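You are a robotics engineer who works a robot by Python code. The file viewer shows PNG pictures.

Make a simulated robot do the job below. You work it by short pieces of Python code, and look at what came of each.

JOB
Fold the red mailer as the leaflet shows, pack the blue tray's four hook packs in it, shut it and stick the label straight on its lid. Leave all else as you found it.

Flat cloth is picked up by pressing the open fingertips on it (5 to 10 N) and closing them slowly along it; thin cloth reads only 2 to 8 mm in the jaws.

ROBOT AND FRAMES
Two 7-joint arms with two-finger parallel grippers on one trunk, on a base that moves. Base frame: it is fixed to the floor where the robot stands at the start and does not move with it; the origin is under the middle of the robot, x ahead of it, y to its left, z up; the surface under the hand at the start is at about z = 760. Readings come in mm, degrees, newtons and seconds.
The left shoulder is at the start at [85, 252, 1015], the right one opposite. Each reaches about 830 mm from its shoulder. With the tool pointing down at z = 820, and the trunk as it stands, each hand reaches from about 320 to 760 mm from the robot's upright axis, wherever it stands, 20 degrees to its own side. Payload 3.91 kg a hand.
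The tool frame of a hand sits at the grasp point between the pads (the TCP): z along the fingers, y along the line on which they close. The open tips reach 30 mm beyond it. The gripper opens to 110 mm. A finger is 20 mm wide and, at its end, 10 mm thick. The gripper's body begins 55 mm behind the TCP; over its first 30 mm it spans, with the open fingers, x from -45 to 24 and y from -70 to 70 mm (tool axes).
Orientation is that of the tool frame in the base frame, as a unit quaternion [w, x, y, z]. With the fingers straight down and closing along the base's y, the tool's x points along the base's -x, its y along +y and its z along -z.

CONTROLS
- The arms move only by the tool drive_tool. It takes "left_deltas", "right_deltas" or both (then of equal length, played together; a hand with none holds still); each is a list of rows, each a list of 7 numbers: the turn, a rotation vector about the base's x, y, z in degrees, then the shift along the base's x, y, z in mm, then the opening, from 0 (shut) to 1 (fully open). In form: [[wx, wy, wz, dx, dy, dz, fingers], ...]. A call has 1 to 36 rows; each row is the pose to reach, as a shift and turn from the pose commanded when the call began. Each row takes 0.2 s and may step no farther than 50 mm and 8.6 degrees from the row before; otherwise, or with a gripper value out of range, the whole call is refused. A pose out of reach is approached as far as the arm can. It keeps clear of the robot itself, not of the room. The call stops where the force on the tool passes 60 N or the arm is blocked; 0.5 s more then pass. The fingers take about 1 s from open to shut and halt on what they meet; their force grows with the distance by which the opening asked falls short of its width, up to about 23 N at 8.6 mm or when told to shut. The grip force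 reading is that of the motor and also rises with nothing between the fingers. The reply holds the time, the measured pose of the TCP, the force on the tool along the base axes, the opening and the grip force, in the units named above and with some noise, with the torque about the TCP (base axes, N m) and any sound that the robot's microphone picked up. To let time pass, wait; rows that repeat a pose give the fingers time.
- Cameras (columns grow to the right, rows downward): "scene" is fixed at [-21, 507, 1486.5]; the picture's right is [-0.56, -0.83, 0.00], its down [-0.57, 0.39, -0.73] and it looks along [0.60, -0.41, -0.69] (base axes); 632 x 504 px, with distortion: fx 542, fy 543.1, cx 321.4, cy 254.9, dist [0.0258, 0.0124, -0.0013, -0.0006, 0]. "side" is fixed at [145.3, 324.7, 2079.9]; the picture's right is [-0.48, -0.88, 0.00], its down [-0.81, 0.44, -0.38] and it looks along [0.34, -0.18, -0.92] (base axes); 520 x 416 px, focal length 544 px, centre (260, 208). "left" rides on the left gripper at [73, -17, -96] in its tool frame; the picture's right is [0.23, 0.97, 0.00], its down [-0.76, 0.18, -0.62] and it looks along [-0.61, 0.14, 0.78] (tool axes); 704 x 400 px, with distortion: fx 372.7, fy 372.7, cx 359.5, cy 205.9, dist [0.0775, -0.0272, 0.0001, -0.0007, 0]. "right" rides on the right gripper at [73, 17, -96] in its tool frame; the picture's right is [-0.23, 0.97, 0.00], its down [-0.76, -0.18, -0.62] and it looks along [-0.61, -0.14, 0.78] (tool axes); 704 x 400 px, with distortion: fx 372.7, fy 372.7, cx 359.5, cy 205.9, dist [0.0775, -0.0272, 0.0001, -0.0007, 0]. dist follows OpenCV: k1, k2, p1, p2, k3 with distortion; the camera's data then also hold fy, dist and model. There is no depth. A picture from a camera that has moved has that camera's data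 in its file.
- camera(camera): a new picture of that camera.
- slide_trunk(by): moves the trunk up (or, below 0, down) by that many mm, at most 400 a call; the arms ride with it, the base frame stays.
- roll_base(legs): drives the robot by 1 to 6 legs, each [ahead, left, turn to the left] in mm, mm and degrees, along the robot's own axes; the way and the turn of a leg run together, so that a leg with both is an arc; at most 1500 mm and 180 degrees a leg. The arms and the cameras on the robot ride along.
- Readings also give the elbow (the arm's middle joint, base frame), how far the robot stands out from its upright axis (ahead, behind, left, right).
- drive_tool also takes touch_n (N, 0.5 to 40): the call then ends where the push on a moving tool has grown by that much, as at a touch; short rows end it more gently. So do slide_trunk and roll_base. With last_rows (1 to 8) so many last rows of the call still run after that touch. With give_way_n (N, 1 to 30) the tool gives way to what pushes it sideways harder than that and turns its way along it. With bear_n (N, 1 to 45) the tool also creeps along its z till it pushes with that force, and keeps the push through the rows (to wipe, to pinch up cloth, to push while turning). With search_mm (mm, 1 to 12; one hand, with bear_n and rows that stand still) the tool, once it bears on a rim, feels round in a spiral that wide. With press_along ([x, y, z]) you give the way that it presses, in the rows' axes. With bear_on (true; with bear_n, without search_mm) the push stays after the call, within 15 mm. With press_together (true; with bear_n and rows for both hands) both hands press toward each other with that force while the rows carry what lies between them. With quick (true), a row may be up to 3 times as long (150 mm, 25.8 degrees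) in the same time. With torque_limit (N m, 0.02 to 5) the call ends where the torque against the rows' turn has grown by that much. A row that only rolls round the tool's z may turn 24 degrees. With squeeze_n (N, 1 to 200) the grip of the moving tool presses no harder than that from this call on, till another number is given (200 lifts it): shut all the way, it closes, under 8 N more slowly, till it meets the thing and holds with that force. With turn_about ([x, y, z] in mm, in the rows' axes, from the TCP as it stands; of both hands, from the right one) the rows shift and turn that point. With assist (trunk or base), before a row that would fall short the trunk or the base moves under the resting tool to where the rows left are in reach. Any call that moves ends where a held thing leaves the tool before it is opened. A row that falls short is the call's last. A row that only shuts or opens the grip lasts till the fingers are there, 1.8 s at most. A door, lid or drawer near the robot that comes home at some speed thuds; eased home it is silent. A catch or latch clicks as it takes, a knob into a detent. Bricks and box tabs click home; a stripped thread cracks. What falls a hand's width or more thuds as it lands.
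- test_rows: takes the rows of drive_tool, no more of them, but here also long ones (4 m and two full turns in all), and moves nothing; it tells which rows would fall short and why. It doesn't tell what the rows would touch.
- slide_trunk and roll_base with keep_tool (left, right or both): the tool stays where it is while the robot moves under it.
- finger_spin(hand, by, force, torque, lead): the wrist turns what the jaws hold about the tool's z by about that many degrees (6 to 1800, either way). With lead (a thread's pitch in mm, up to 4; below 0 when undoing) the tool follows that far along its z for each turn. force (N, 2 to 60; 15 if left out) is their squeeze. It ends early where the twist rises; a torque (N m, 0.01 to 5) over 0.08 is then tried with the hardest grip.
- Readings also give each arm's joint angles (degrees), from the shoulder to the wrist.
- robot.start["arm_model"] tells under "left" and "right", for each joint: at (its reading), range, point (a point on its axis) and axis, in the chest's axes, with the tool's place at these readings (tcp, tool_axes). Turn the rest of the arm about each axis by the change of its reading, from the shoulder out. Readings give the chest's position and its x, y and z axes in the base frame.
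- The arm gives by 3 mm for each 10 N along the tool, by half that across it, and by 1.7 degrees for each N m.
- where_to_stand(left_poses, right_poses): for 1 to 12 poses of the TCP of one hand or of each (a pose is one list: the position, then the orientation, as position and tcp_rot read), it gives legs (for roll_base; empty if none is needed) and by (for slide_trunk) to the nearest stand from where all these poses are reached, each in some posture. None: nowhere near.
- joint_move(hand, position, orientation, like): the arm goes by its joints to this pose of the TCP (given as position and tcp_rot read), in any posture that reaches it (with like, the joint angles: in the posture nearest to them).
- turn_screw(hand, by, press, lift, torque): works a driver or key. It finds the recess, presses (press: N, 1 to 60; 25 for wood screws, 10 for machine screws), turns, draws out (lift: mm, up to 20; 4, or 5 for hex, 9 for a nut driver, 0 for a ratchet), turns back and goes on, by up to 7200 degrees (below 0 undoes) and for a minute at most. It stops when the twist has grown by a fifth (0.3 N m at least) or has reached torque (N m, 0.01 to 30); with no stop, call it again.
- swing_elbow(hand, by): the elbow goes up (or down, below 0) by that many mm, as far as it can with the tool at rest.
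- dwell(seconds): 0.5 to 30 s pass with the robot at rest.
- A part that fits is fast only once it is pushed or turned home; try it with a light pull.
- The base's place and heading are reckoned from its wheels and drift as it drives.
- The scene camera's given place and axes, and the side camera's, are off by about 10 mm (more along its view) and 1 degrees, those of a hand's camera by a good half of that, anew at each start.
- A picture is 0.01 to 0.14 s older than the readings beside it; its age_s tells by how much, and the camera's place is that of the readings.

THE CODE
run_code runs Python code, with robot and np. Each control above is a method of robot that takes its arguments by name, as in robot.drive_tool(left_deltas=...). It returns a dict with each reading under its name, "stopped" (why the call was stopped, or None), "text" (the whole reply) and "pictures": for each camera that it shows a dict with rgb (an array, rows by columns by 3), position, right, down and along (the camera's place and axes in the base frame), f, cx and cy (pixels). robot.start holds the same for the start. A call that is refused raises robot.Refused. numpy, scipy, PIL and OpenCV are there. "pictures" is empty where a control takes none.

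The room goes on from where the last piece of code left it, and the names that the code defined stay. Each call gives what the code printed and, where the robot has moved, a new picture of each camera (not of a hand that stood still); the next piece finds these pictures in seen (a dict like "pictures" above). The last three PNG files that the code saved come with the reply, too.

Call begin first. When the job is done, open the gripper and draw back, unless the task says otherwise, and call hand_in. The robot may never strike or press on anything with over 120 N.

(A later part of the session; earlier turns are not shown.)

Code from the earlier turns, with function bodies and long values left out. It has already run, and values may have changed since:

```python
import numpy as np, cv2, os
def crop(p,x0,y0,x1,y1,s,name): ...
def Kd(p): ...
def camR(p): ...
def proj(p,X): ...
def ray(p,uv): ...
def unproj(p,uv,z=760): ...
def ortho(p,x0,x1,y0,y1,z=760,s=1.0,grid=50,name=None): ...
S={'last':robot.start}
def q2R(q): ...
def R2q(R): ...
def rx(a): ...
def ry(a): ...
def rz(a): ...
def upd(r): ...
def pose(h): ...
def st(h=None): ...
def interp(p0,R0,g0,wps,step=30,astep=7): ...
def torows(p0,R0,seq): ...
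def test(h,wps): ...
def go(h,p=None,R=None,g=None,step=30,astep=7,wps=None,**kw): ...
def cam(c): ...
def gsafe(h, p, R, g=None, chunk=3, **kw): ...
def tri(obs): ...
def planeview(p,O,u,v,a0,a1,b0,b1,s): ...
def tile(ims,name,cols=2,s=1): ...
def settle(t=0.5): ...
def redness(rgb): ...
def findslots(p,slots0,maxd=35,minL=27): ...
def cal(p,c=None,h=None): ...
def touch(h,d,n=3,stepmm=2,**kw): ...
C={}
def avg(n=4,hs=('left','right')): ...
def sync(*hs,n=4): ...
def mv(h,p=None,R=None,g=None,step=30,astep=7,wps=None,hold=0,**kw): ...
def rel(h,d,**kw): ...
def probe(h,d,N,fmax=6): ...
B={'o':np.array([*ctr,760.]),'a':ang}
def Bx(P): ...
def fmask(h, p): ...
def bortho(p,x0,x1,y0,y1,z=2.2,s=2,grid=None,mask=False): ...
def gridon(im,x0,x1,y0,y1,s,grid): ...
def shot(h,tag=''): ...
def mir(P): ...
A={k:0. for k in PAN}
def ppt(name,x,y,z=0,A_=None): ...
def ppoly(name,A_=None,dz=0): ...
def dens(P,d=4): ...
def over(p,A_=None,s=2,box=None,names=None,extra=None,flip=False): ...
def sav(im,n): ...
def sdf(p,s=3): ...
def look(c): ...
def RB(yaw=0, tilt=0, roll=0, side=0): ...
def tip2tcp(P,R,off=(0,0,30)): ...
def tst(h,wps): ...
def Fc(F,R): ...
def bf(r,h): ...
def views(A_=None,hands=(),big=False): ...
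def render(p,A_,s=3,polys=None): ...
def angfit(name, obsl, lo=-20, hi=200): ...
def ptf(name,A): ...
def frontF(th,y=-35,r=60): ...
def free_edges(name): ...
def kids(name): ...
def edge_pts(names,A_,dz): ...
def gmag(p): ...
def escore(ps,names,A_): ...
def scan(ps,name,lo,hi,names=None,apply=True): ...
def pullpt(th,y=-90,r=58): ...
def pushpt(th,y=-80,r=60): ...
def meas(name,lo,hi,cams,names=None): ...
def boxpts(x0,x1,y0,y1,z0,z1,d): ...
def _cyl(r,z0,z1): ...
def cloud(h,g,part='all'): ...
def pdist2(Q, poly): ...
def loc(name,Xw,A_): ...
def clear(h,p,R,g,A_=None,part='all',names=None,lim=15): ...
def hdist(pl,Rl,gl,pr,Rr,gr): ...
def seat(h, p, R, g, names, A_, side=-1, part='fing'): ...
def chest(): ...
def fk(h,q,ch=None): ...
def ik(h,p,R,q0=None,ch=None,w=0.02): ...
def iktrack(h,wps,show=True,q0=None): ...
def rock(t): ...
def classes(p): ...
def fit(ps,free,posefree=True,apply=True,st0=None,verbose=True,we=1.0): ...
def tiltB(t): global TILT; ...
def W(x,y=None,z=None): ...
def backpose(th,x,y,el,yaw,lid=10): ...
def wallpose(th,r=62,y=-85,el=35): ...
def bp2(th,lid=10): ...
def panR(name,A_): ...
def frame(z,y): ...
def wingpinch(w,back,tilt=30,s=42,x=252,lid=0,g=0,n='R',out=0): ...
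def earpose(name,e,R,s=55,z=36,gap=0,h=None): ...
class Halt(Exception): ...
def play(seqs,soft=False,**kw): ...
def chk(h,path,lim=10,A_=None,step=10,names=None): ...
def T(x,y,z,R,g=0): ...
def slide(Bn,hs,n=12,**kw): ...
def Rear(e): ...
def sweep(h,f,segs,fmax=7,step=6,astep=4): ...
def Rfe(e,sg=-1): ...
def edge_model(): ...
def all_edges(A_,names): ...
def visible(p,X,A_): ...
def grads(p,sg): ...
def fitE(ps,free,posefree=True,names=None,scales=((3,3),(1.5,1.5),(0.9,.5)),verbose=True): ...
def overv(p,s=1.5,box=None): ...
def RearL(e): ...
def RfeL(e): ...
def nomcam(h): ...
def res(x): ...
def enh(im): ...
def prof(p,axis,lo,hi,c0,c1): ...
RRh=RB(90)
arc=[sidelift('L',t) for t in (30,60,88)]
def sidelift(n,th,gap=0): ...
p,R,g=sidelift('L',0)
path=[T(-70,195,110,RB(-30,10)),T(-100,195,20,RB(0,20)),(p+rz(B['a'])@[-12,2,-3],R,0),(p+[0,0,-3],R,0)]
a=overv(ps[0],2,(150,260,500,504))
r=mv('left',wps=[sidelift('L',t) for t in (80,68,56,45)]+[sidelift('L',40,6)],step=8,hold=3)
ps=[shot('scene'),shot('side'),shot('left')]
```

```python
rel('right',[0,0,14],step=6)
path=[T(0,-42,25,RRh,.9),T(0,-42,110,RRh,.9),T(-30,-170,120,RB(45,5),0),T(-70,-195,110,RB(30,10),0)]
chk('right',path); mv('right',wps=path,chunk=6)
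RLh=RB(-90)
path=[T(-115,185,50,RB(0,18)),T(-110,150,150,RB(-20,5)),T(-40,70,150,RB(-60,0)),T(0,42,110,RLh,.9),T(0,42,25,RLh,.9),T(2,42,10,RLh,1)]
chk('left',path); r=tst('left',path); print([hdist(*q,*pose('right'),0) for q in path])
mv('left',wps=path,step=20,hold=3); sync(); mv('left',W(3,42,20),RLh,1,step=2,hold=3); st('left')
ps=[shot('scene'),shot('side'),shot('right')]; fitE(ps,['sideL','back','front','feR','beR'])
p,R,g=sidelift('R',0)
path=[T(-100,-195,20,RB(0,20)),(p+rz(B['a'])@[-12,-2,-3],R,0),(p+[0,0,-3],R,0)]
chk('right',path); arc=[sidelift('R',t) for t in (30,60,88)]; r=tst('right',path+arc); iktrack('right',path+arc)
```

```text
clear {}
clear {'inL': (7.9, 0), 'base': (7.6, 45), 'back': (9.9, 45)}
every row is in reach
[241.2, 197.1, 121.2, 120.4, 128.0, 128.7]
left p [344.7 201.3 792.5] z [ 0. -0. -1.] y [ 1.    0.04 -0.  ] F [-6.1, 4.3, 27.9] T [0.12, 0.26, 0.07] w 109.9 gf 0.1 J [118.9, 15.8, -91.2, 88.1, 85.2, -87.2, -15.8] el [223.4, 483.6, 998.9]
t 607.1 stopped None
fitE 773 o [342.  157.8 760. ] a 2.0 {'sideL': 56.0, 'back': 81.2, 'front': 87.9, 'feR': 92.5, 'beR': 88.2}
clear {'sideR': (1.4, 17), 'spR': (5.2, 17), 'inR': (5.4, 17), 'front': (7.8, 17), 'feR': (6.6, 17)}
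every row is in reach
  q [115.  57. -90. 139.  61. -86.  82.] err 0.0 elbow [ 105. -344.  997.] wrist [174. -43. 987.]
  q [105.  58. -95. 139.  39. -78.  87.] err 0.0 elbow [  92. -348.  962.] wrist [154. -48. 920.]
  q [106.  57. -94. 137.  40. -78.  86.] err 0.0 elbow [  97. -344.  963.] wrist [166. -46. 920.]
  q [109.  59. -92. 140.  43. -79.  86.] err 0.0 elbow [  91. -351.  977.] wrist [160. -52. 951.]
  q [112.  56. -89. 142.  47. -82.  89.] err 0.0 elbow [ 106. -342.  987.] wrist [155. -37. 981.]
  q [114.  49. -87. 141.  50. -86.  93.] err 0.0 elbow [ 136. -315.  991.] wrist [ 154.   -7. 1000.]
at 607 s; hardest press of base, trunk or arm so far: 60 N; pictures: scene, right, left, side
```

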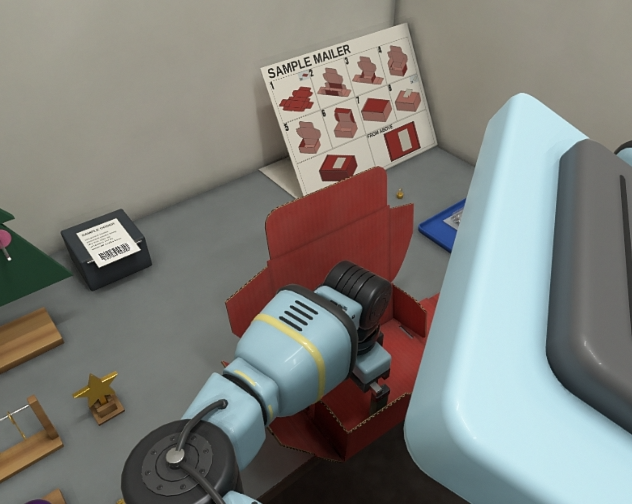

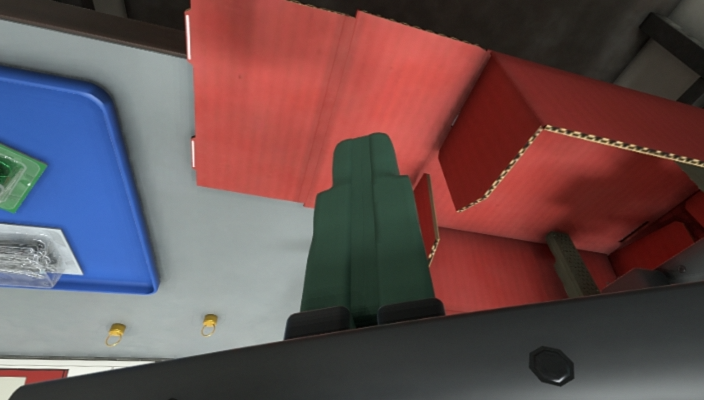

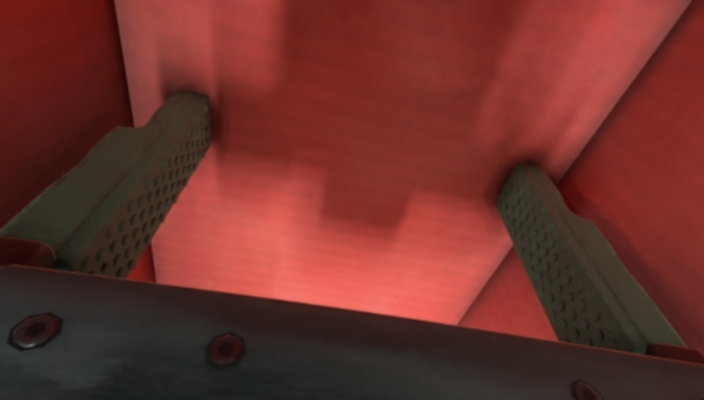

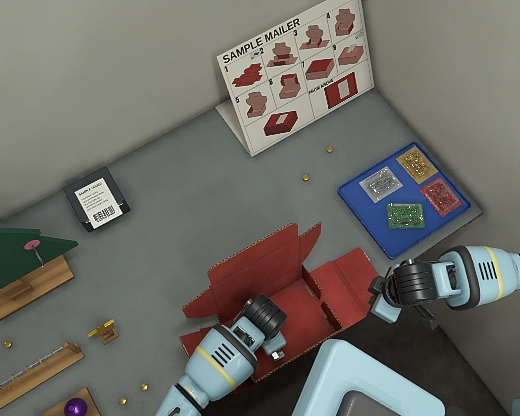

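```python
FIXT={'scene':(np.eye(3),np.zeros(3)),'side':(np.eye(3),np.zeros(3))}
_shot=shot
def shot(h,tag=''):
    p=_shot(h)
    if h in FIXT:
        Q,t=FIXT[h]; p['position']=Q@p['position']+t
        for k in('right','down','along'): p[k]=Q@p[k]
    return p
def recal_fixed():
    Bh=dict(B)
    for c in FIXT:
        fitE([shot(c)],[],verbose=False); Q=rz(Bh['a']-B['a']); t=Bh['o']-Q@B['o']; print(c,'shift',(Bh['o']-B['o']).round(1),round(Bh['a']-B['a'],2))
        Q0,t0=FIXT[c]; FIXT[c]=(Q@Q0,Q@t0+t); B.update(Bh)
fitE([shot('right'),shot('left')],['front','back','feR','beR']); recal_fixed()
p,R,g=sidelift('R',0)
path=[T(-100,-195,20,RB(0,20)),(p+rz(B['a'])@[-12,-2,-3],R,0),(p+[0,0,-3],R,0)]
mv('right',wps=path[:2],step=15,hold=2,chunk=5); sync('right'); mv('right',*path[2],step=4,hold=2)
sweep('right',lambda t:sidelift('R',t),([0,5,10],[18,26],[36,46]),step=4)
A['sideR']=38; ps=[shot('scene'),shot('side'),shot('right')]; fitE(ps,['sideR','inR']); tile([overv(ps[2],1),overv(ps[1],3,(160,220,394,353))],'b.png')
```

```text
fitE 280 o [343.  157.8 760. ] a 1.7 {'front': 87.5, 'back': 79.7, 'feR': 92.8, 'beR': 88.8}
scene shift [4.2 0.5 0. ] -0.5
side shift [3.2 0.2 0. ] -0.2
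10 F [-1.8 -1.5 -1.1] other [-3.6  4.1 27.7] Tz 0.11 out 582.0
26 F [-1.2  0.8 -2.5] other [-2.6  3.2 27. ] Tz 0.24 out 586.0
46 F [-2.3 -0.5 -3.1] other [-2.1  3.2 26.7] Tz 0.33 out 584.0
fitE 585 o [344.2 156.2 760. ] a 3.1 {'sideR': 38.0, 'inR': -1.2}
at 621 s; hardest press of base, trunk or arm so far: 60 N; pictures: scene, right, side, b.png
```

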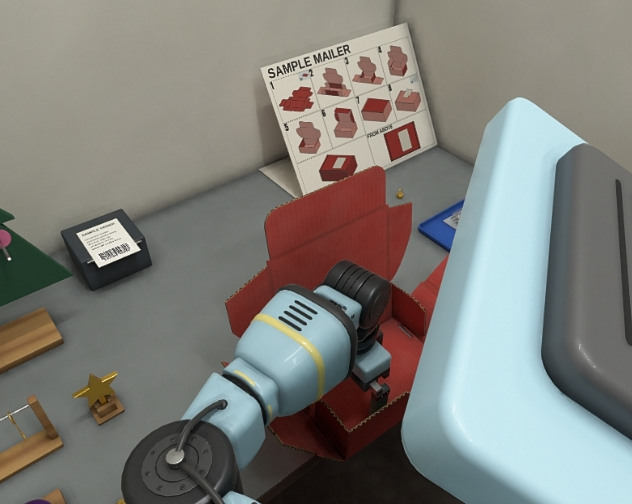

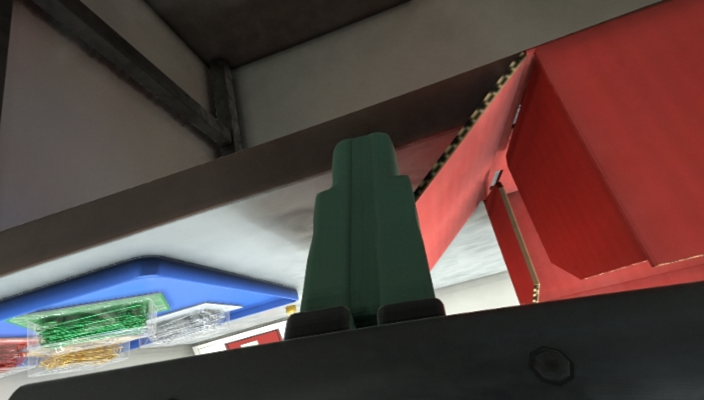

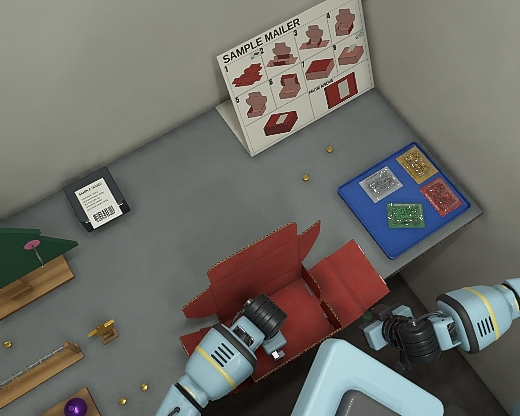

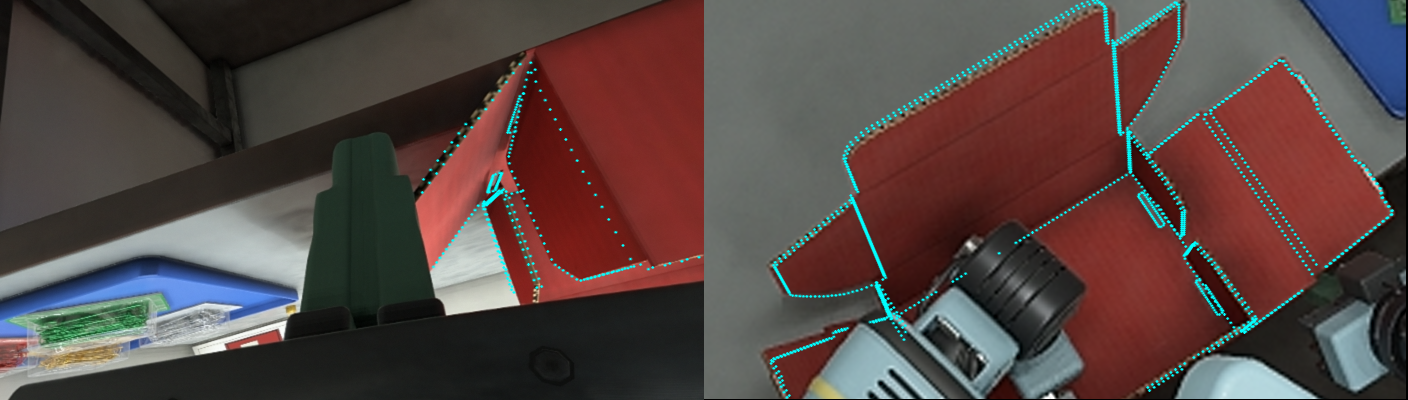

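```python
A['back']=82; B['o']=B['o']+[-1,0,0]
sweep('right',lambda t:sidelift('R',t),([48,58],[68,78],[86,92]),step=4,fmax=9,)
r=mv('right',wps=[sidelift('R',t) for t in (80,68,56,45)]+[sidelift('R',40,6)],step=8,hold=3,chunk=8)
A['sideR']=55; ps=[shot('scene'),shot('side'),shot('right')]; fitE(ps,['sideR','back','front'])
def chain(n,side,phi):
    a=phi/2; return {**A,'side'+n:side,'sp'+n:a,'in'+n:phi-a}
def rollpose(n,side,phi,tau,w=None,r=50,x=0,gap=0,wall=0.5):
    # inner finger touches the roll-over panel at r from the spine; w = jaw gap, or None: outer finger on the wall
    sg=1 if n=='L' else -1; h='left' if sg>0 else 'right'; A_=chain(n,side,phi); R=RB(0,side=-sg*tau)
    part='f-' if sg>0 else 'f+'; w0=60 if w is None else w
    p=tip2tcp(W(ppt('in'+n,x,sg*(202.8+r),-1.2,A_)),R,(0,-sg*w0/2,30))
    nrm=panR('in'+n,A_)[:,2]; p=seat(h,p-nrm*3,R,w0/110,['in'+n],A_,part=part)-gap*nrm
    if w is None:
        tipin=p+R@[0,-sg*w0/2,30]; yin=sg*Bx(tipin)[1]; w=(118.9+wall-yin)/np.cos(np.radians(tau)); p=tipin-R@[0,-sg*w/2,30]
    return p,R,float(np.clip(w/110,0,1))
PLAN=[(55,0,45,64),(64,10,45,64),(76,20,42,64),(88,30,40,64),(90,45,36,64),(90,60,32,64),(90,75,27,66),(90,90,20,66),(90,105,16,None),(90,120,13,None),(90,135,10,None),(90,150,6,None),(90,165,2,None),(90,178,0,None)]
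for q in PLAN:
    p,R,g=rollpose('R',*q); A_=chain('R',*q[:2]); print(q,round(g*110),Bx(p+R@[0,g*55,30])[1:],Bx(p+R@[0,-g*55,30])[1:],clear('right',p,R,g,A_,'body',lim=12),clear('right',p,R,g,A_,'f-',lim=12),hdist(*pose('left'),1,p,R,g))
path=[T(-105,-200,60,RB(0,20,side=15)),T(-70,-245,90,RB(0,8,side=35),.55),rollpose('R',*PLAN[0],gap=22),rollpose('R',*PLAN[0],gap=8)]
chk('right',path); arc=[rollpose('R',*q) for q in PLAN[::3]+PLAN[-1:]]; iktrack('right',path+arc); r=tst('right',path+arc)
```

```text
58 F [-3.   0.3 -3.8] other [-0.5  0.4 26.2] Tz 0.51 out 581.0
78 F [-0.3 -0.4 -1.7] other [-0.6  0.5 27.7] Tz 0.52 out 565.0
92 F [-0.6 -1.5 -2. ] other [ 0.3  1.  27.2] Tz 0.47 out 550.0
fitE 652 o [348. 158. 760.] a 3.0 {'sideR': 45.5, 'back': 81.2, 'front': 86.6}
(55, 0, 45, 64) 64 [-205.03  104.98] [-250.28   59.73] {} {} 195.6
(64, 10, 45, 64) 64 [-177.75  123.27] [-223.     78.01] {} {} 164.6
(76, 20, 42, 64) 64 [-139.62  134.53] [-187.18   91.7 ] {} {} 124.6
(88, 30, 40, 64) 64 [-99.61 132.53] [-148.64   91.39] {} {} 87.8
(90, 45, 36, 64) 64 [-81.43 123.04] [-133.21   85.42] {} {} 71.1
(90, 60, 32, 64) 64 [-71.25 111.33] [-125.52   77.42] {} {'beR': 10.5, 'sideR': 6.6, 'spR': 7.1} 60.5
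(90, 75, 27, 66) 66 [-65.15  98.85] [-123.96   68.89] {} {'feR': 11.7, 'beR': 7.7, 'sideR': 5.1, 'spR': 9.6} 53.9
(90, 90, 20, 66) 66 [-62.4  85.3] [-124.42   62.73] {} {'feR': 12.0, 'beR': 7.7, 'sideR': 5.5, 'spR': 11.3} 45.3
(90, 105, 16, None) 59 [-63.14  71.58] [-119.4    55.45] {} {'feR': 6.9, 'beR': 2.9, 'sideR': 0.5, 'spR': 7.7} 36.7
(90, 120, 13, None) 53 [-67.3   58.59] [-119.4    46.56] {} {'feR': 6.9, 'beR': 2.1, 'sideR': 0.5, 'spR': 8.6} 36.5
(90, 135, 10, None) 46 [-74.57  47.16] [-119.4    39.26] {} {'feR': 6.9, 'beR': 1.9, 'sideR': 0.5, 'spR': 8.3} 36.3
(90, 150, 6, None) 35 [-84.42  38.04] [-119.4    34.36] {} {'feR': 6.9, 'beR': 1.9, 'sideR': 0.5, 'spR': 6.2} 33.7
(90, 165, 2, None) 23 [-96.16  31.79] [-119.4    30.98] {} {'feR': 6.9, 'beR': 1.9, 'sideR': 0.5, 'spR': 3.3, 'inR': 9.7} 34.6
(90, 178, 0, None) 12 [-107.26   29.  ] [-119.4   29. ] {} {'feR': 6.9, 'beR': 1.9, 'sideR': 0.5, 'spR': 1.7, 'inR': 8.0} 38.2
clear {'inR': (0.0, 15)}
  q [119.  69. -86. 139.  75. -70.  72.] err 0.0 elbow [  48. -383. 1015.] wrist [ 181. -105. 1020.]
  q [115.  75. -79. 116. 112. -65.  36.] err 0.0 elbow [  16. -396. 1014.] wrist [ 267. -217. 1028.]
  q [111.  61. -78.  89. 126. -73.  18.] err 0.0 elbow [  83. -360.  988.] wrist [ 369. -243.  985.]
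  q [112.  61. -78.  91. 125. -72.  20.] err 0.0 elbow [  87. -358.  990.] wrist [ 368. -231.  993.]
  q [112.  60. -78.  91. 125. -72.  22.] err 0.0 elbow [  89. -356.  992.] wrist [ 368. -225.  998.]
  q [119.  50. -81.  98. 117. -68.  41.] err 0.0 elbow [ 138. -317. 1010.] wrist [ 362. -107. 1040.]
  q [124.  42. -87.  99. 106. -71.  53.] err 0.0 elbow [ 169. -280. 1025.] wrist [ 358.  -36. 1040.]
  q [127.  35. -93.  98.  98. -77.  59.] err 0.0 elbow [ 191. -246. 1037.] wrist [ 355.   15. 1027.]
  q [128.  30. -98.  96.  94. -82.  63.] err 0.0 elbow [ 202. -224. 1043.] wrist [ 354.   43. 1011.]
  q [129.  30. -99.  96.  93. -83.  63.] err 0.0 elbow [ 203. -222. 1044.] wrist [ 354.   45. 1009.]
every row is in reach
at 632 s; hardest press of base, trunk or arm so far: 60 N; pictures: scene, right, side
```

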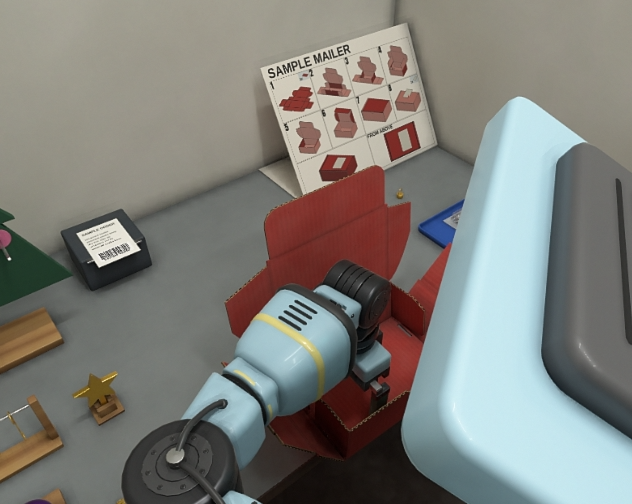

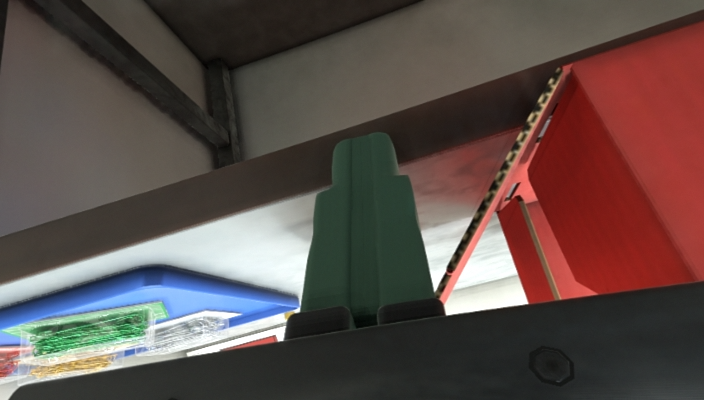

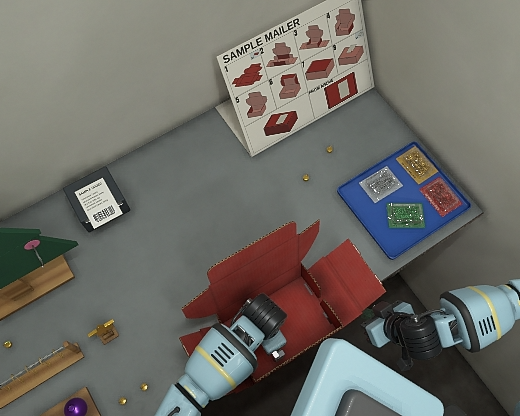

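```python
path=[T(-92,-205,35,RB(0,24,side=5)),T(-100,-215,70,RB(0,12,side=5))]
chk('right',path); mv('right',wps=path,step=15,chunk=4)
rel('left',[0,0,6],step=2,hold=2); print(bf(S['last'],'left'))
sync('left'); rel('left',[0,0,-3],hold=2)
r=slide(([398,172,760.],2.0),['left'],16); print(bf(r,'left'))
rel('left',rz(B['a'])@[-2,0,-6],step=2,hold=3); st('left')
ps=[shot('scene'),shot('side'),shot('right')]; fitE(ps,['sideR','sideL','back','front'],scales=((6,6),(3,3),(1.5,1.5),(0.9,.5))); print(Bx(pose('left')[0]))
tile([overv(ps[2],1),overv(ps[1],3,(160,200,394,333))],'b.png')
s0=A['sideR']
PLAN=[(s0,0,52,64),(55,4,48,64),(64,10,45,64),(76,20,42,64),(88,30,40,64),(90,45,36,64),(90,60,32,64),(90,75,27,66),(90,90,20,66),(90,105,16,None),(90,120,13,None),(90,135,10,None),(90,150,6,None),(90,165,2,None),(90,178,0,None)]
p,R,g=rollpose('R',*PLAN[0],gap=10)
path=[T(-105,-235,80,RB(0,5,side=15),.58),(p+rz(B['a'])@[-70,-25,15],RB(0,0,side=35),.58),(p+rz(B['a'])@[0,-10,0],R,g),(p,R,g)]
chk('right',path); iktrack('right',path); r=tst('right',path)
```

```text
clear {}
[ 1.9 -3.1 16.7]
[-8.1 -2.4 22.1]
left p [394.2 213.9 792.4] z [ 0.   -0.01 -1.  ] y [ 1.    0.01 -0.  ] F [-3.6, -1.5, 32.6] T [0.12, 0.35, 0.0] w 109.1 gf 0.0 J [118.9, 13.8, -90.3, 76.0, 85.8, -86.8, -27.3] el [226.4, 471.3, 995.8]
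t 644.6 stopped None
fitE 694 o [383.2 166.8 760. ] a -0.8 {'sideR': 49.2, 'sideL': 53.8, 'back': 80.1, 'front': 86.9}
[10.29 47.3  32.4 ]
clear {'inR': (3.5, 6)}
  q [121.  64. -83. 123.  95. -79.  60.] err 0.0 elbow [  71. -370. 1025.] wrist [ 255. -123. 1052.]
  q [113.  70. -79. 106. 116. -72.  32.] err 0.0 elbow [  40. -386. 1007.] wrist [ 308. -232. 1013.]
  q [105.  60. -74.  85. 131. -70.  14.] err 0.0 elbow [  85. -356.  974.] wrist [ 377. -258.  960.]
  q [105.  59. -75.  85. 130. -69.  16.] err 0.0 elbow [  88. -354.  973.] wrist [ 377. -248.  960.]
every row is in reach
at 645 s; hardest press of base, trunk or arm so far: 60 N; pictures: scene, right, left, side, b.png
```

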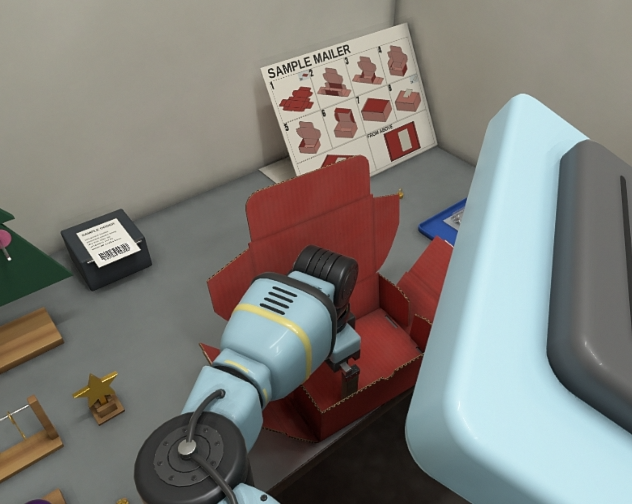

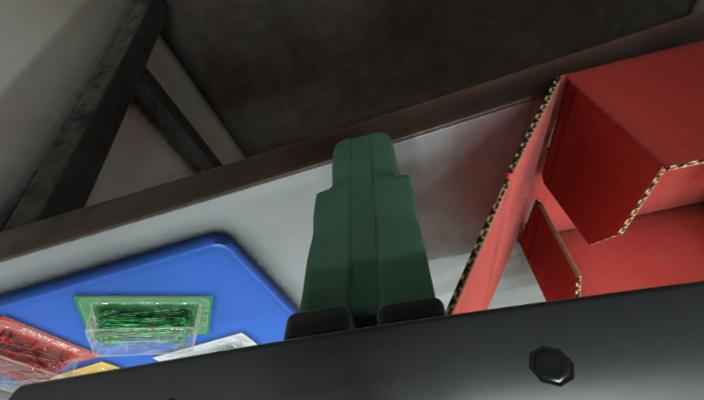

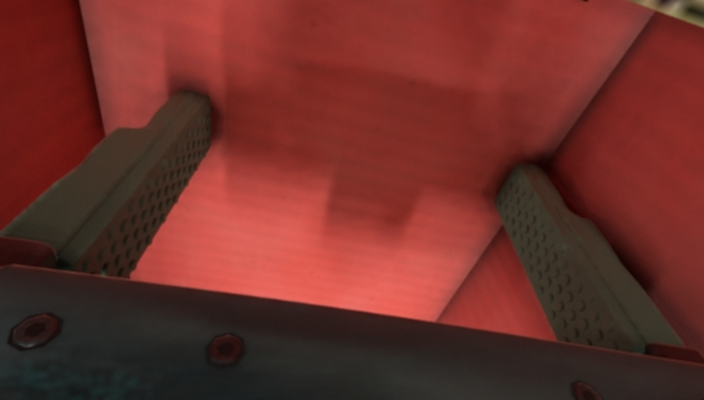

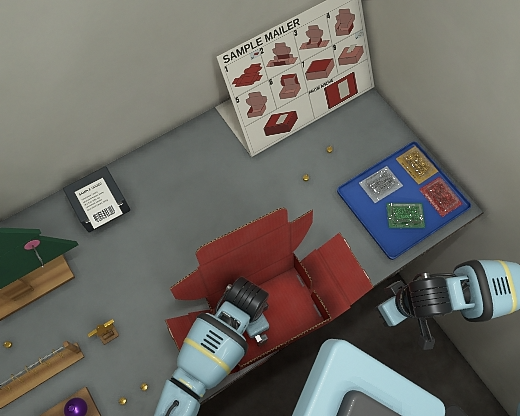

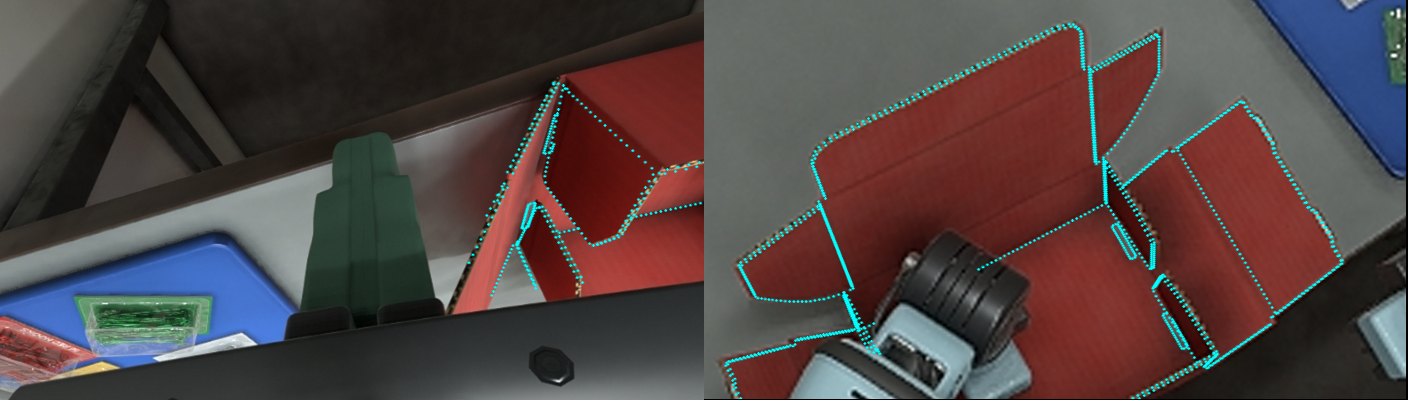

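```python
rel('left',[0,0,18],step=6,hold=1); sync('left'); RLh=RB(-90)
mv('left',W(-2,45,40),RLh,.85,step=6,hold=3); mv('left',W(-2,45,22),RLh,.85,step=2,hold=3); st('left')
ps=[shot('scene'),shot('side'),shot('right')]; fitE(ps,['sideR','sideL','back','front'])
PLAN[0]=(A['sideR'],0,52,64)
p,R,g=rollpose('R',*PLAN[0],gap=10)
path=[T(-105,-240,80,RB(0,5,side=15),.58),(p+rz(B['a'])@[-60,-25,10],RB(0,0,side=37),.58),(p+rz(B['a'])@[0,-10,0],R,g),(p,R,g)]
chk('right',path); WALLY=-462
for w in path: r=mv('right',*w,step=15,chunk=3); print(r['right_elbow'],r['stands out'][3])
WALLY=-450; settle(); sync('right')
ps=[shot('scene'),shot('side'),shot('right')]; fitE(ps,['sideR','back','front','feR','beR']); tile([overv(ps[2],1),overv(ps[1],3,(160,200,394,333))],'b.png')
```

```text
left p [383.5 211.1 792.2] z [ 0.  0. -1.] y [ 1.   -0.01  0.  ] F [2.1, 2.6, 20.0] T [0.05, 0.24, -0.06] w 93.6 gf 0.0 J [120.1, 14.3, -91.5, 79.2, 86.4, -86.9, -26.1] el [225.0, 475.1, 1001.3]
t 651.4 stopped None
fitE 672 o [383.8 167.  760. ] a -0.8 {'sideR': 48.8, 'sideL': 53.5, 'back': 80.1, 'front': 88.4}
clear {'inR': (3.2, 5)}
[68.8, -372.0, 1024.9] 610.0
[47.9, -382.2, 1004.2] 621.0
[85.7, -359.8, 978.4] 595.0
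[90.6, -357.3, 977.6] 594.0
fitE 582 o [383.5 168.2 760. ] a -1.1 {'sideR': 51.2, 'back': 80.1, 'front': 86.4, 'feR': 91.5, 'beR': 87.5}
at 660 s; hardest press of base, trunk or arm so far: 60 N; pictures: scene, right, left, side, b.png
```

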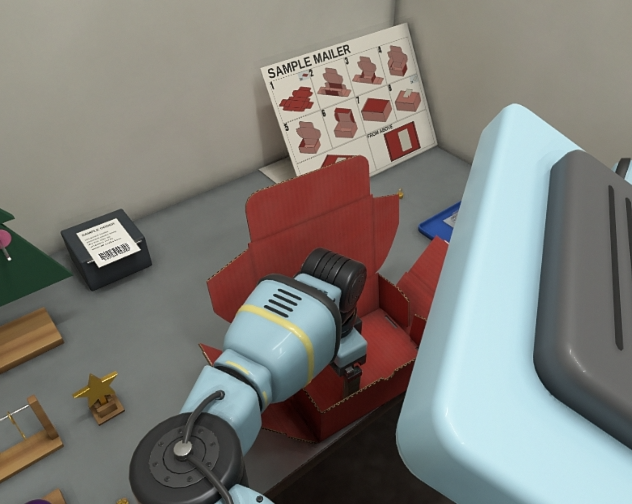

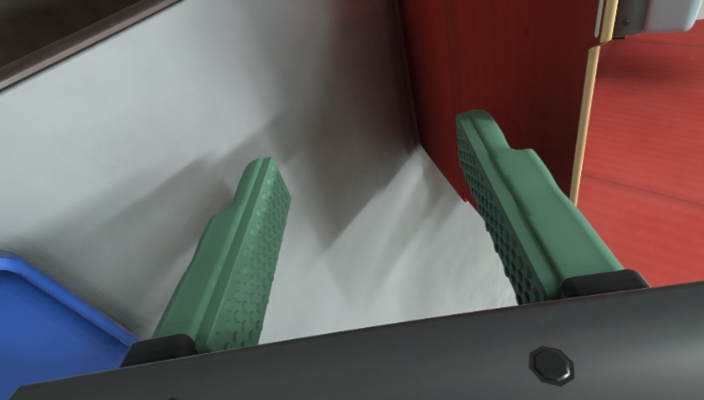

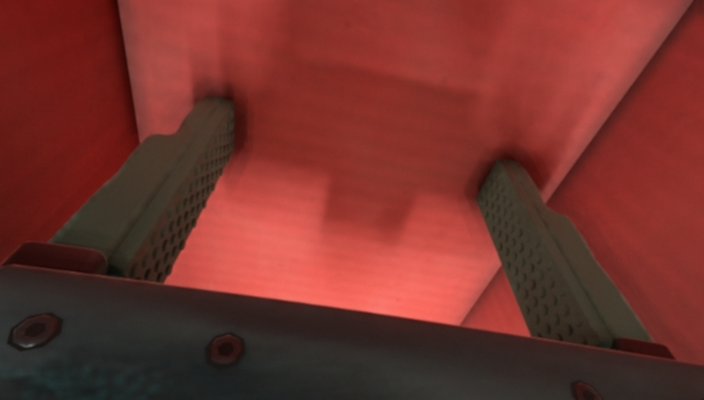

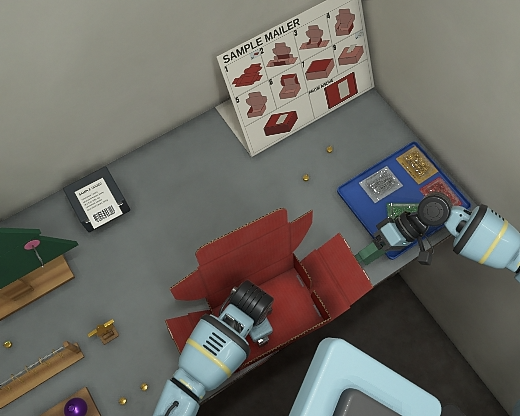

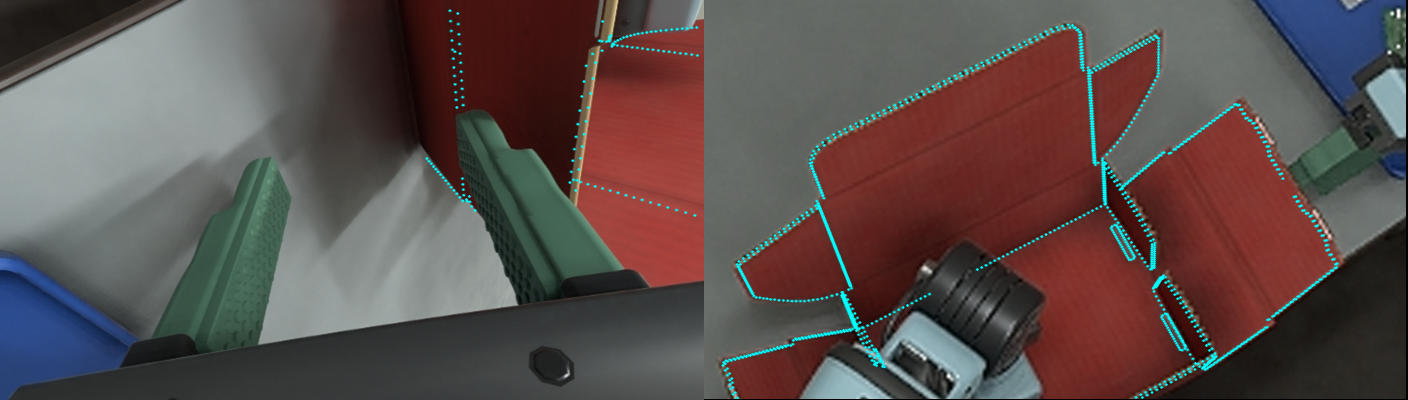

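```python
B['o']=np.array([383.7,167.5,760]);B['a']=-0.9
sweep('right',lambda q:rollpose('R',*q),([PLAN[0],PLAN[1],PLAN[2]],[PLAN[3],PLAN[4]],[PLAN[5],PLAN[6]]),step=6,astep=3,fmax=10)
A.update(chain('R',90,60)); ps=[shot('scene'),shot('side'),shot('right')]; fitE(ps,['sideR','spR','inR','back']); tile([overv(ps[2],1),overv(ps[0],3,(270,250,504,383))],'b.png')
```

```text
(64, 10, 45, 64) F [ 1.2 -0.7 -0.6] other [ 2.1  2.5 18.3] Tz -0.01 out 583.0
(88, 30, 40, 64) F [ 0.6 -2.1 -0.4] other [ 1.8  3.3 20.2] Tz -0.05 out 545.0
(90, 60, 32, 64) F [ 0.1 -0.1  2.2] other [ 1.7  2.5 18.7] Tz -0.02 out 514.0
fitE 554 o [385.2 168.8 760. ] a -0.9 {'sideR': 90.8, 'spR': 29.2, 'inR': 29.0, 'back': 81.2}
at 670 s; hardest press of base, trunk or arm so far: 60 N; pictures: scene, right, side, b.png
```

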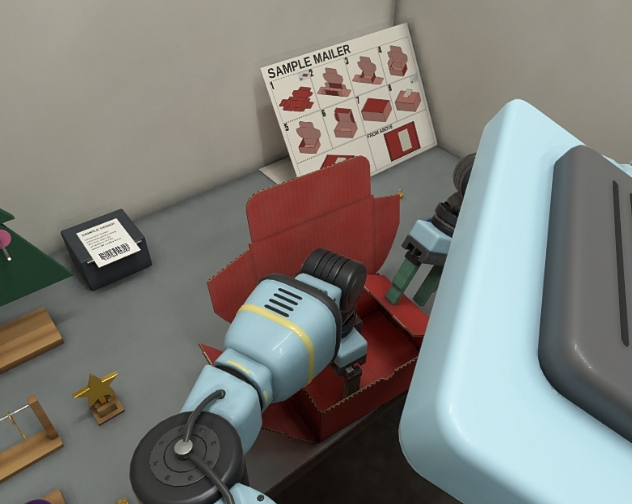

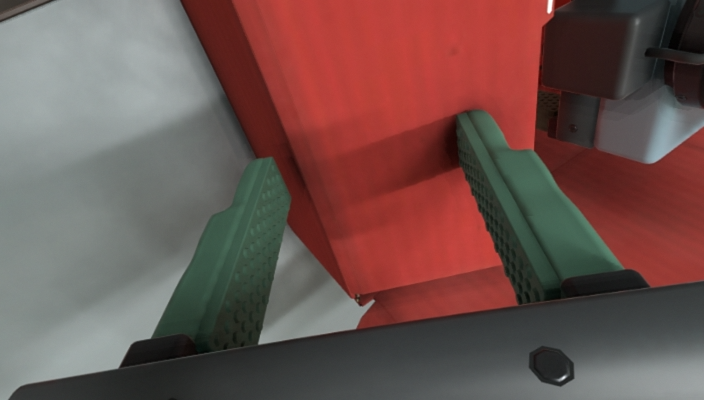

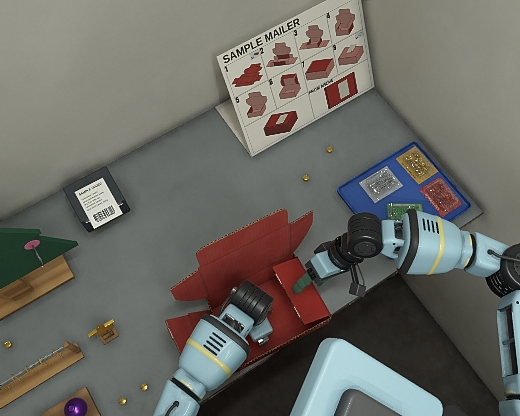

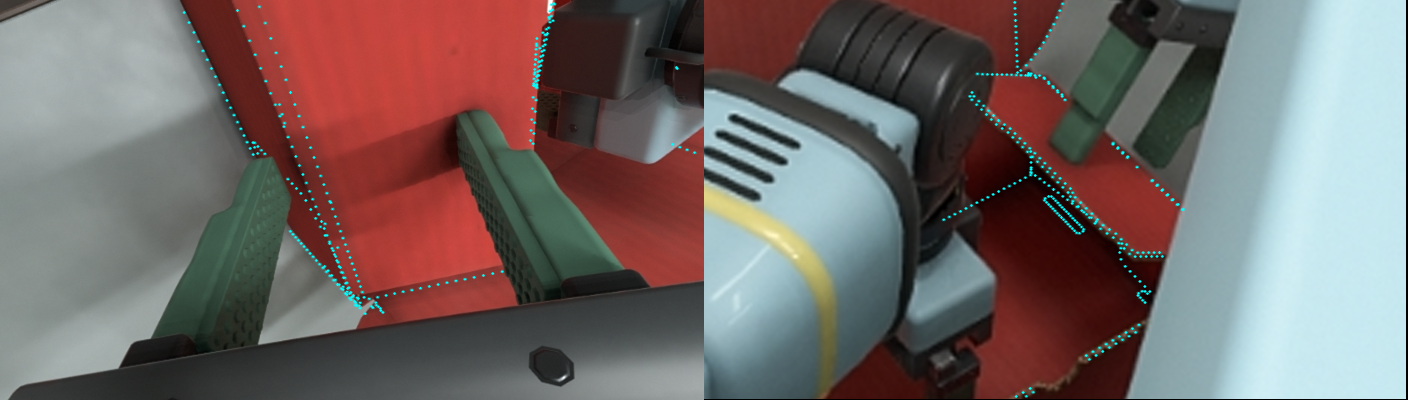

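```python
B['o']=np.array([384.5,168.0,760])
def tauf(phi): return np.interp(phi,[60,75,90,105,120,135,150,165,178],[32,27,20,16,13,10,6,2,0])
sweep('right',lambda f:rollpose('R',90,f,tauf(f),64),([68,75,82,90],[97]),step=6,astep=3,fmax=12)
def stageC(n,phis,wall=0.5,hold=3):
    h='left' if n=='L' else 'right'; seq=[]
    for f in phis: seq+=[rollpose(n,90,f,tauf(f),None,wall=wall)]*2
    r=play({h:seq+[seq[-1]]*hold}); o='left' if h=='right' else 'right'
    print(phis[-1],'F',bf(r,h),'w',r[h+'_width'],'gf',r[h+'_finger_force'],'other',bf(r,o)); return r
r=stageC('R',[106,116,125])
A.update(chain('R',90,125)); ps=[shot('scene'),shot('side'),shot('right')]; fitE(ps,['sideR','spR','inR','back']); tile([overv(ps[2],1),overv(ps[0],3,(270,250,504,383))],'b.png')
```

```text
90 F [1.3 0.8 2.7] other [ 2.6  2.4 19.5] Tz 0.0 out 483.0
97 F [-0.3  0.5  1.6] other [ 1.9  2.1 18.3] Tz -0.06 out 477.0
125 F [ 1.2 -1.9  3.4] w 51.4 gf 2.3 other [ 2.1  1.9 18.4]
fitE 469 o [384.  168.8 760. ] a -0.9 {'sideR': 90.2, 'spR': 72.5, 'inR': 48.4, 'back': 85.4}
at 676 s; hardest press of base, trunk or arm so far: 60 N; pictures: scene, right, side, b.png
```

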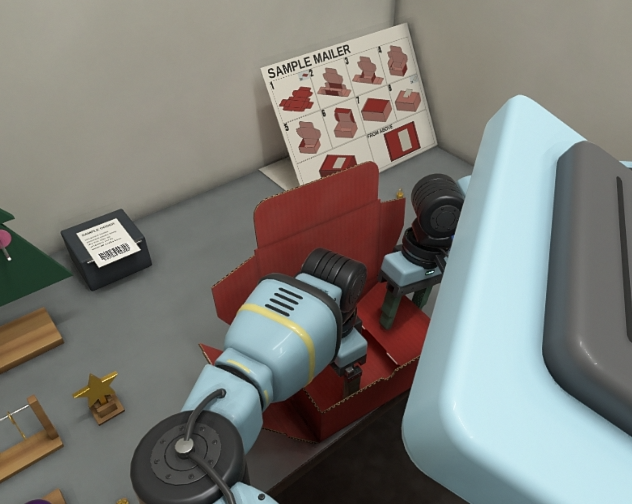

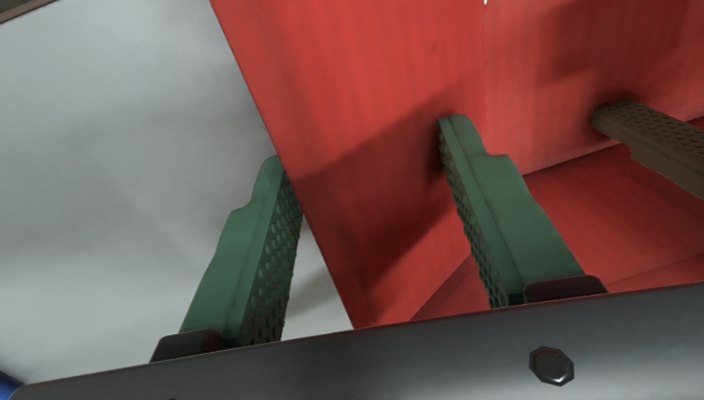

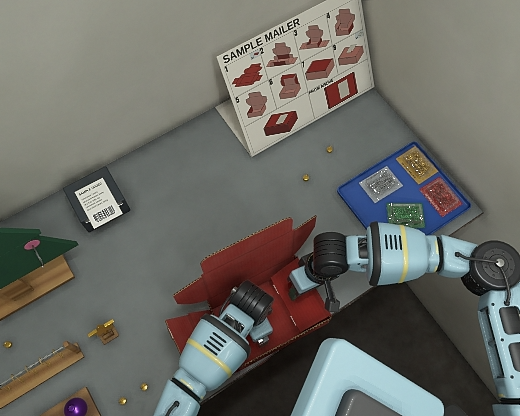

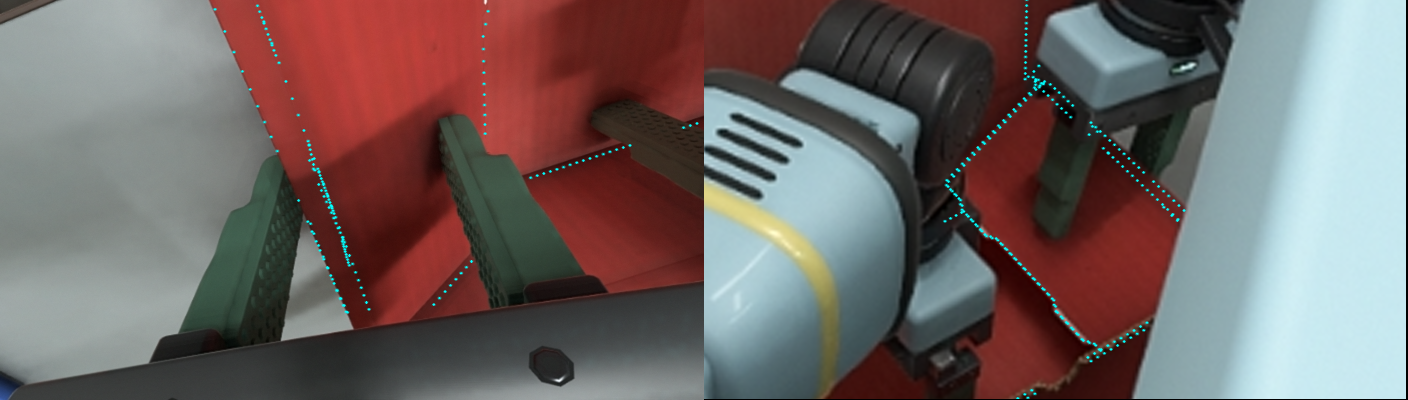

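```python
r=stageC('R',[134,142,149,155])
r=stageC('R',[160,165,170]); print([l for l in r['text'].split('\n')[-6:]])
r=stageC('R',[174.5,179]); print([l for l in r['text'].split('\n')[-6:]])
A.update(sideR=90,spR=90,inR=88); ps=[shot('scene'),shot('side'),shot('right'),shot('left')]; fitE(ps,['sideR','inR','back','front']); tile([overv(ps[2],1),overv(ps[0],3,(270,250,504,383))],'b.png')
```

```text
155 F [ 0.6 -3.   5.4] w 32.3 gf 3.6 other [ 1.7  2.6 18.2]
170 F [-1.2  2.3  8.1] w 23.7 gf 11.0 other [ 3.1  2.6 18.1]
['robot x, y, heading: [-181.4, 169.7, 0.5]', 'stands out: [629.0, 318.0, 370.0, 441.0]', 'chest position: [-119.9, 167.8, 1038.0]', 'chest axes: [[0.8276, 0.0053, -0.5613], [-0.0066, 1.0, -0.0003], [0.5613, 0.004, 0.8276]]', 'hardest press of base, trunk or arm so far: 60 N', 'stops so far: 1']
179 F [0.6 5.  7.8] w 22.7 gf 20.6 other [ 2.8  1.4 18.4]
['robot x, y, heading: [-181.4, 169.7, 0.5]', 'stands out: [629.0, 318.0, 370.0, 441.0]', 'chest position: [-119.7, 167.7, 1040.7]', 'chest axes: [[0.8284, 0.0052, -0.5601], [-0.0066, 1.0, -0.0006], [0.5601, 0.0042, 0.8284]]', 'hardest press of base, trunk or arm so far: 60 N', 'stops so far: 1']
fitE 440 o [381. 165. 760.] a -0.7 {'sideR': 90.0, 'inR': 103.8, 'back': 84.8, 'front': 88.4}
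at 681 s; hardest press of base, trunk or arm so far: 60 N; pictures: scene, right, side, b.png
```

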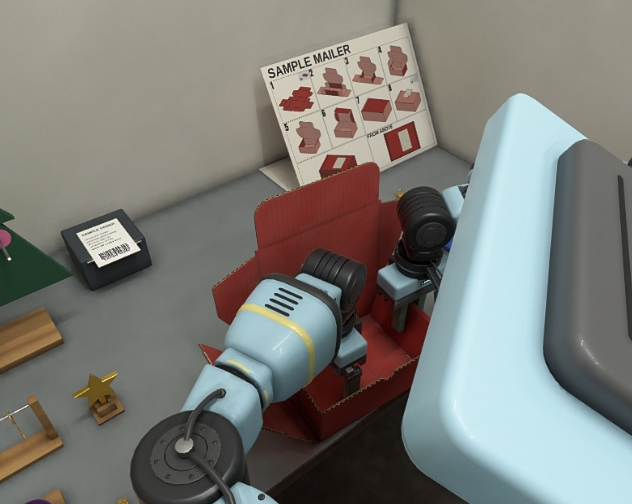

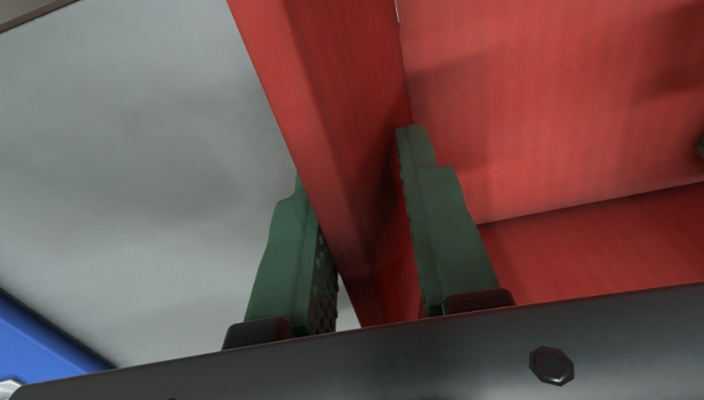

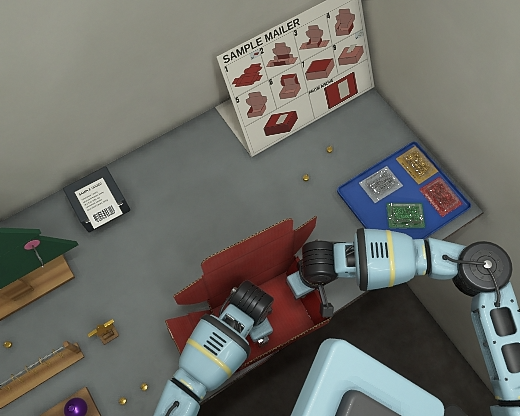

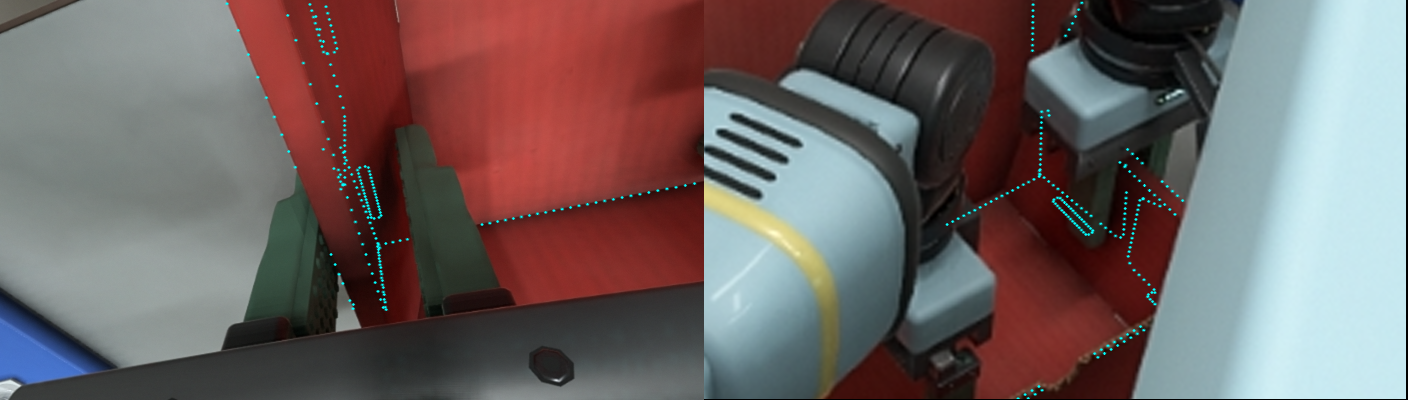

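```python
B.update(o=np.array([384.3,168.3,760]),a=-0.9)
for i in range(4):
    r=mv('right',C['right'][0]+[0,0,1.5],None,0.05,hold=4); print(i,Bx(pose('right')[0]),'F',bf(r,'right'),'w',r['right_width'],'gf',r['right_finger_force'],'other',bf(r,'left'))
    if r['right_width']<13 or bf(r,'right')[2]<-8: break
print(r['text'][-400:])
```

```text
0 [   2.03 -110.28   64.5 ] F [1.5 5.6 6.7] w 22.2 gf 20.2 other [ 2.2  1.8 18.8]
1 [   1.93 -110.28   64.5 ] F [-1.8  5.6  3. ] w 22.2 gf 20.4 other [ 2.   1.4 17.7]
2 [   1.54 -110.59   64.5 ] F [0.7 5.5 1.1] w 22.1 gf 19.3 other [ 0.4  1.1 18.3]
3 [   0.23 -110.31   64.8 ] F [ 1.8  3.8 -0.3] w 22.2 gf 19.5 other [ 0.5  0.6 18.5]
5, 1057.6]
right joints allow a turn about the tool's z of: [110.0, -230.0]
trunk travel left (down, up): [-288.0, 226.0]
robot x, y, heading: [-181.4, 169.7, 0.5]
stands out: [629.0, 318.0, 370.0, 442.0]
chest position: [-119.2, 167.4, 1040.7]
chest axes: [[0.8281, 0.0053, -0.5605], [-0.0066, 1.0, -0.0003], [0.5605, 0.0039, 0.8281]]
hardest press of base, trunk or arm so far: 60 N
stops so far: 1
at 686 s; hardest press of base, trunk or arm so far: 60 N; pictures: scene, side
```

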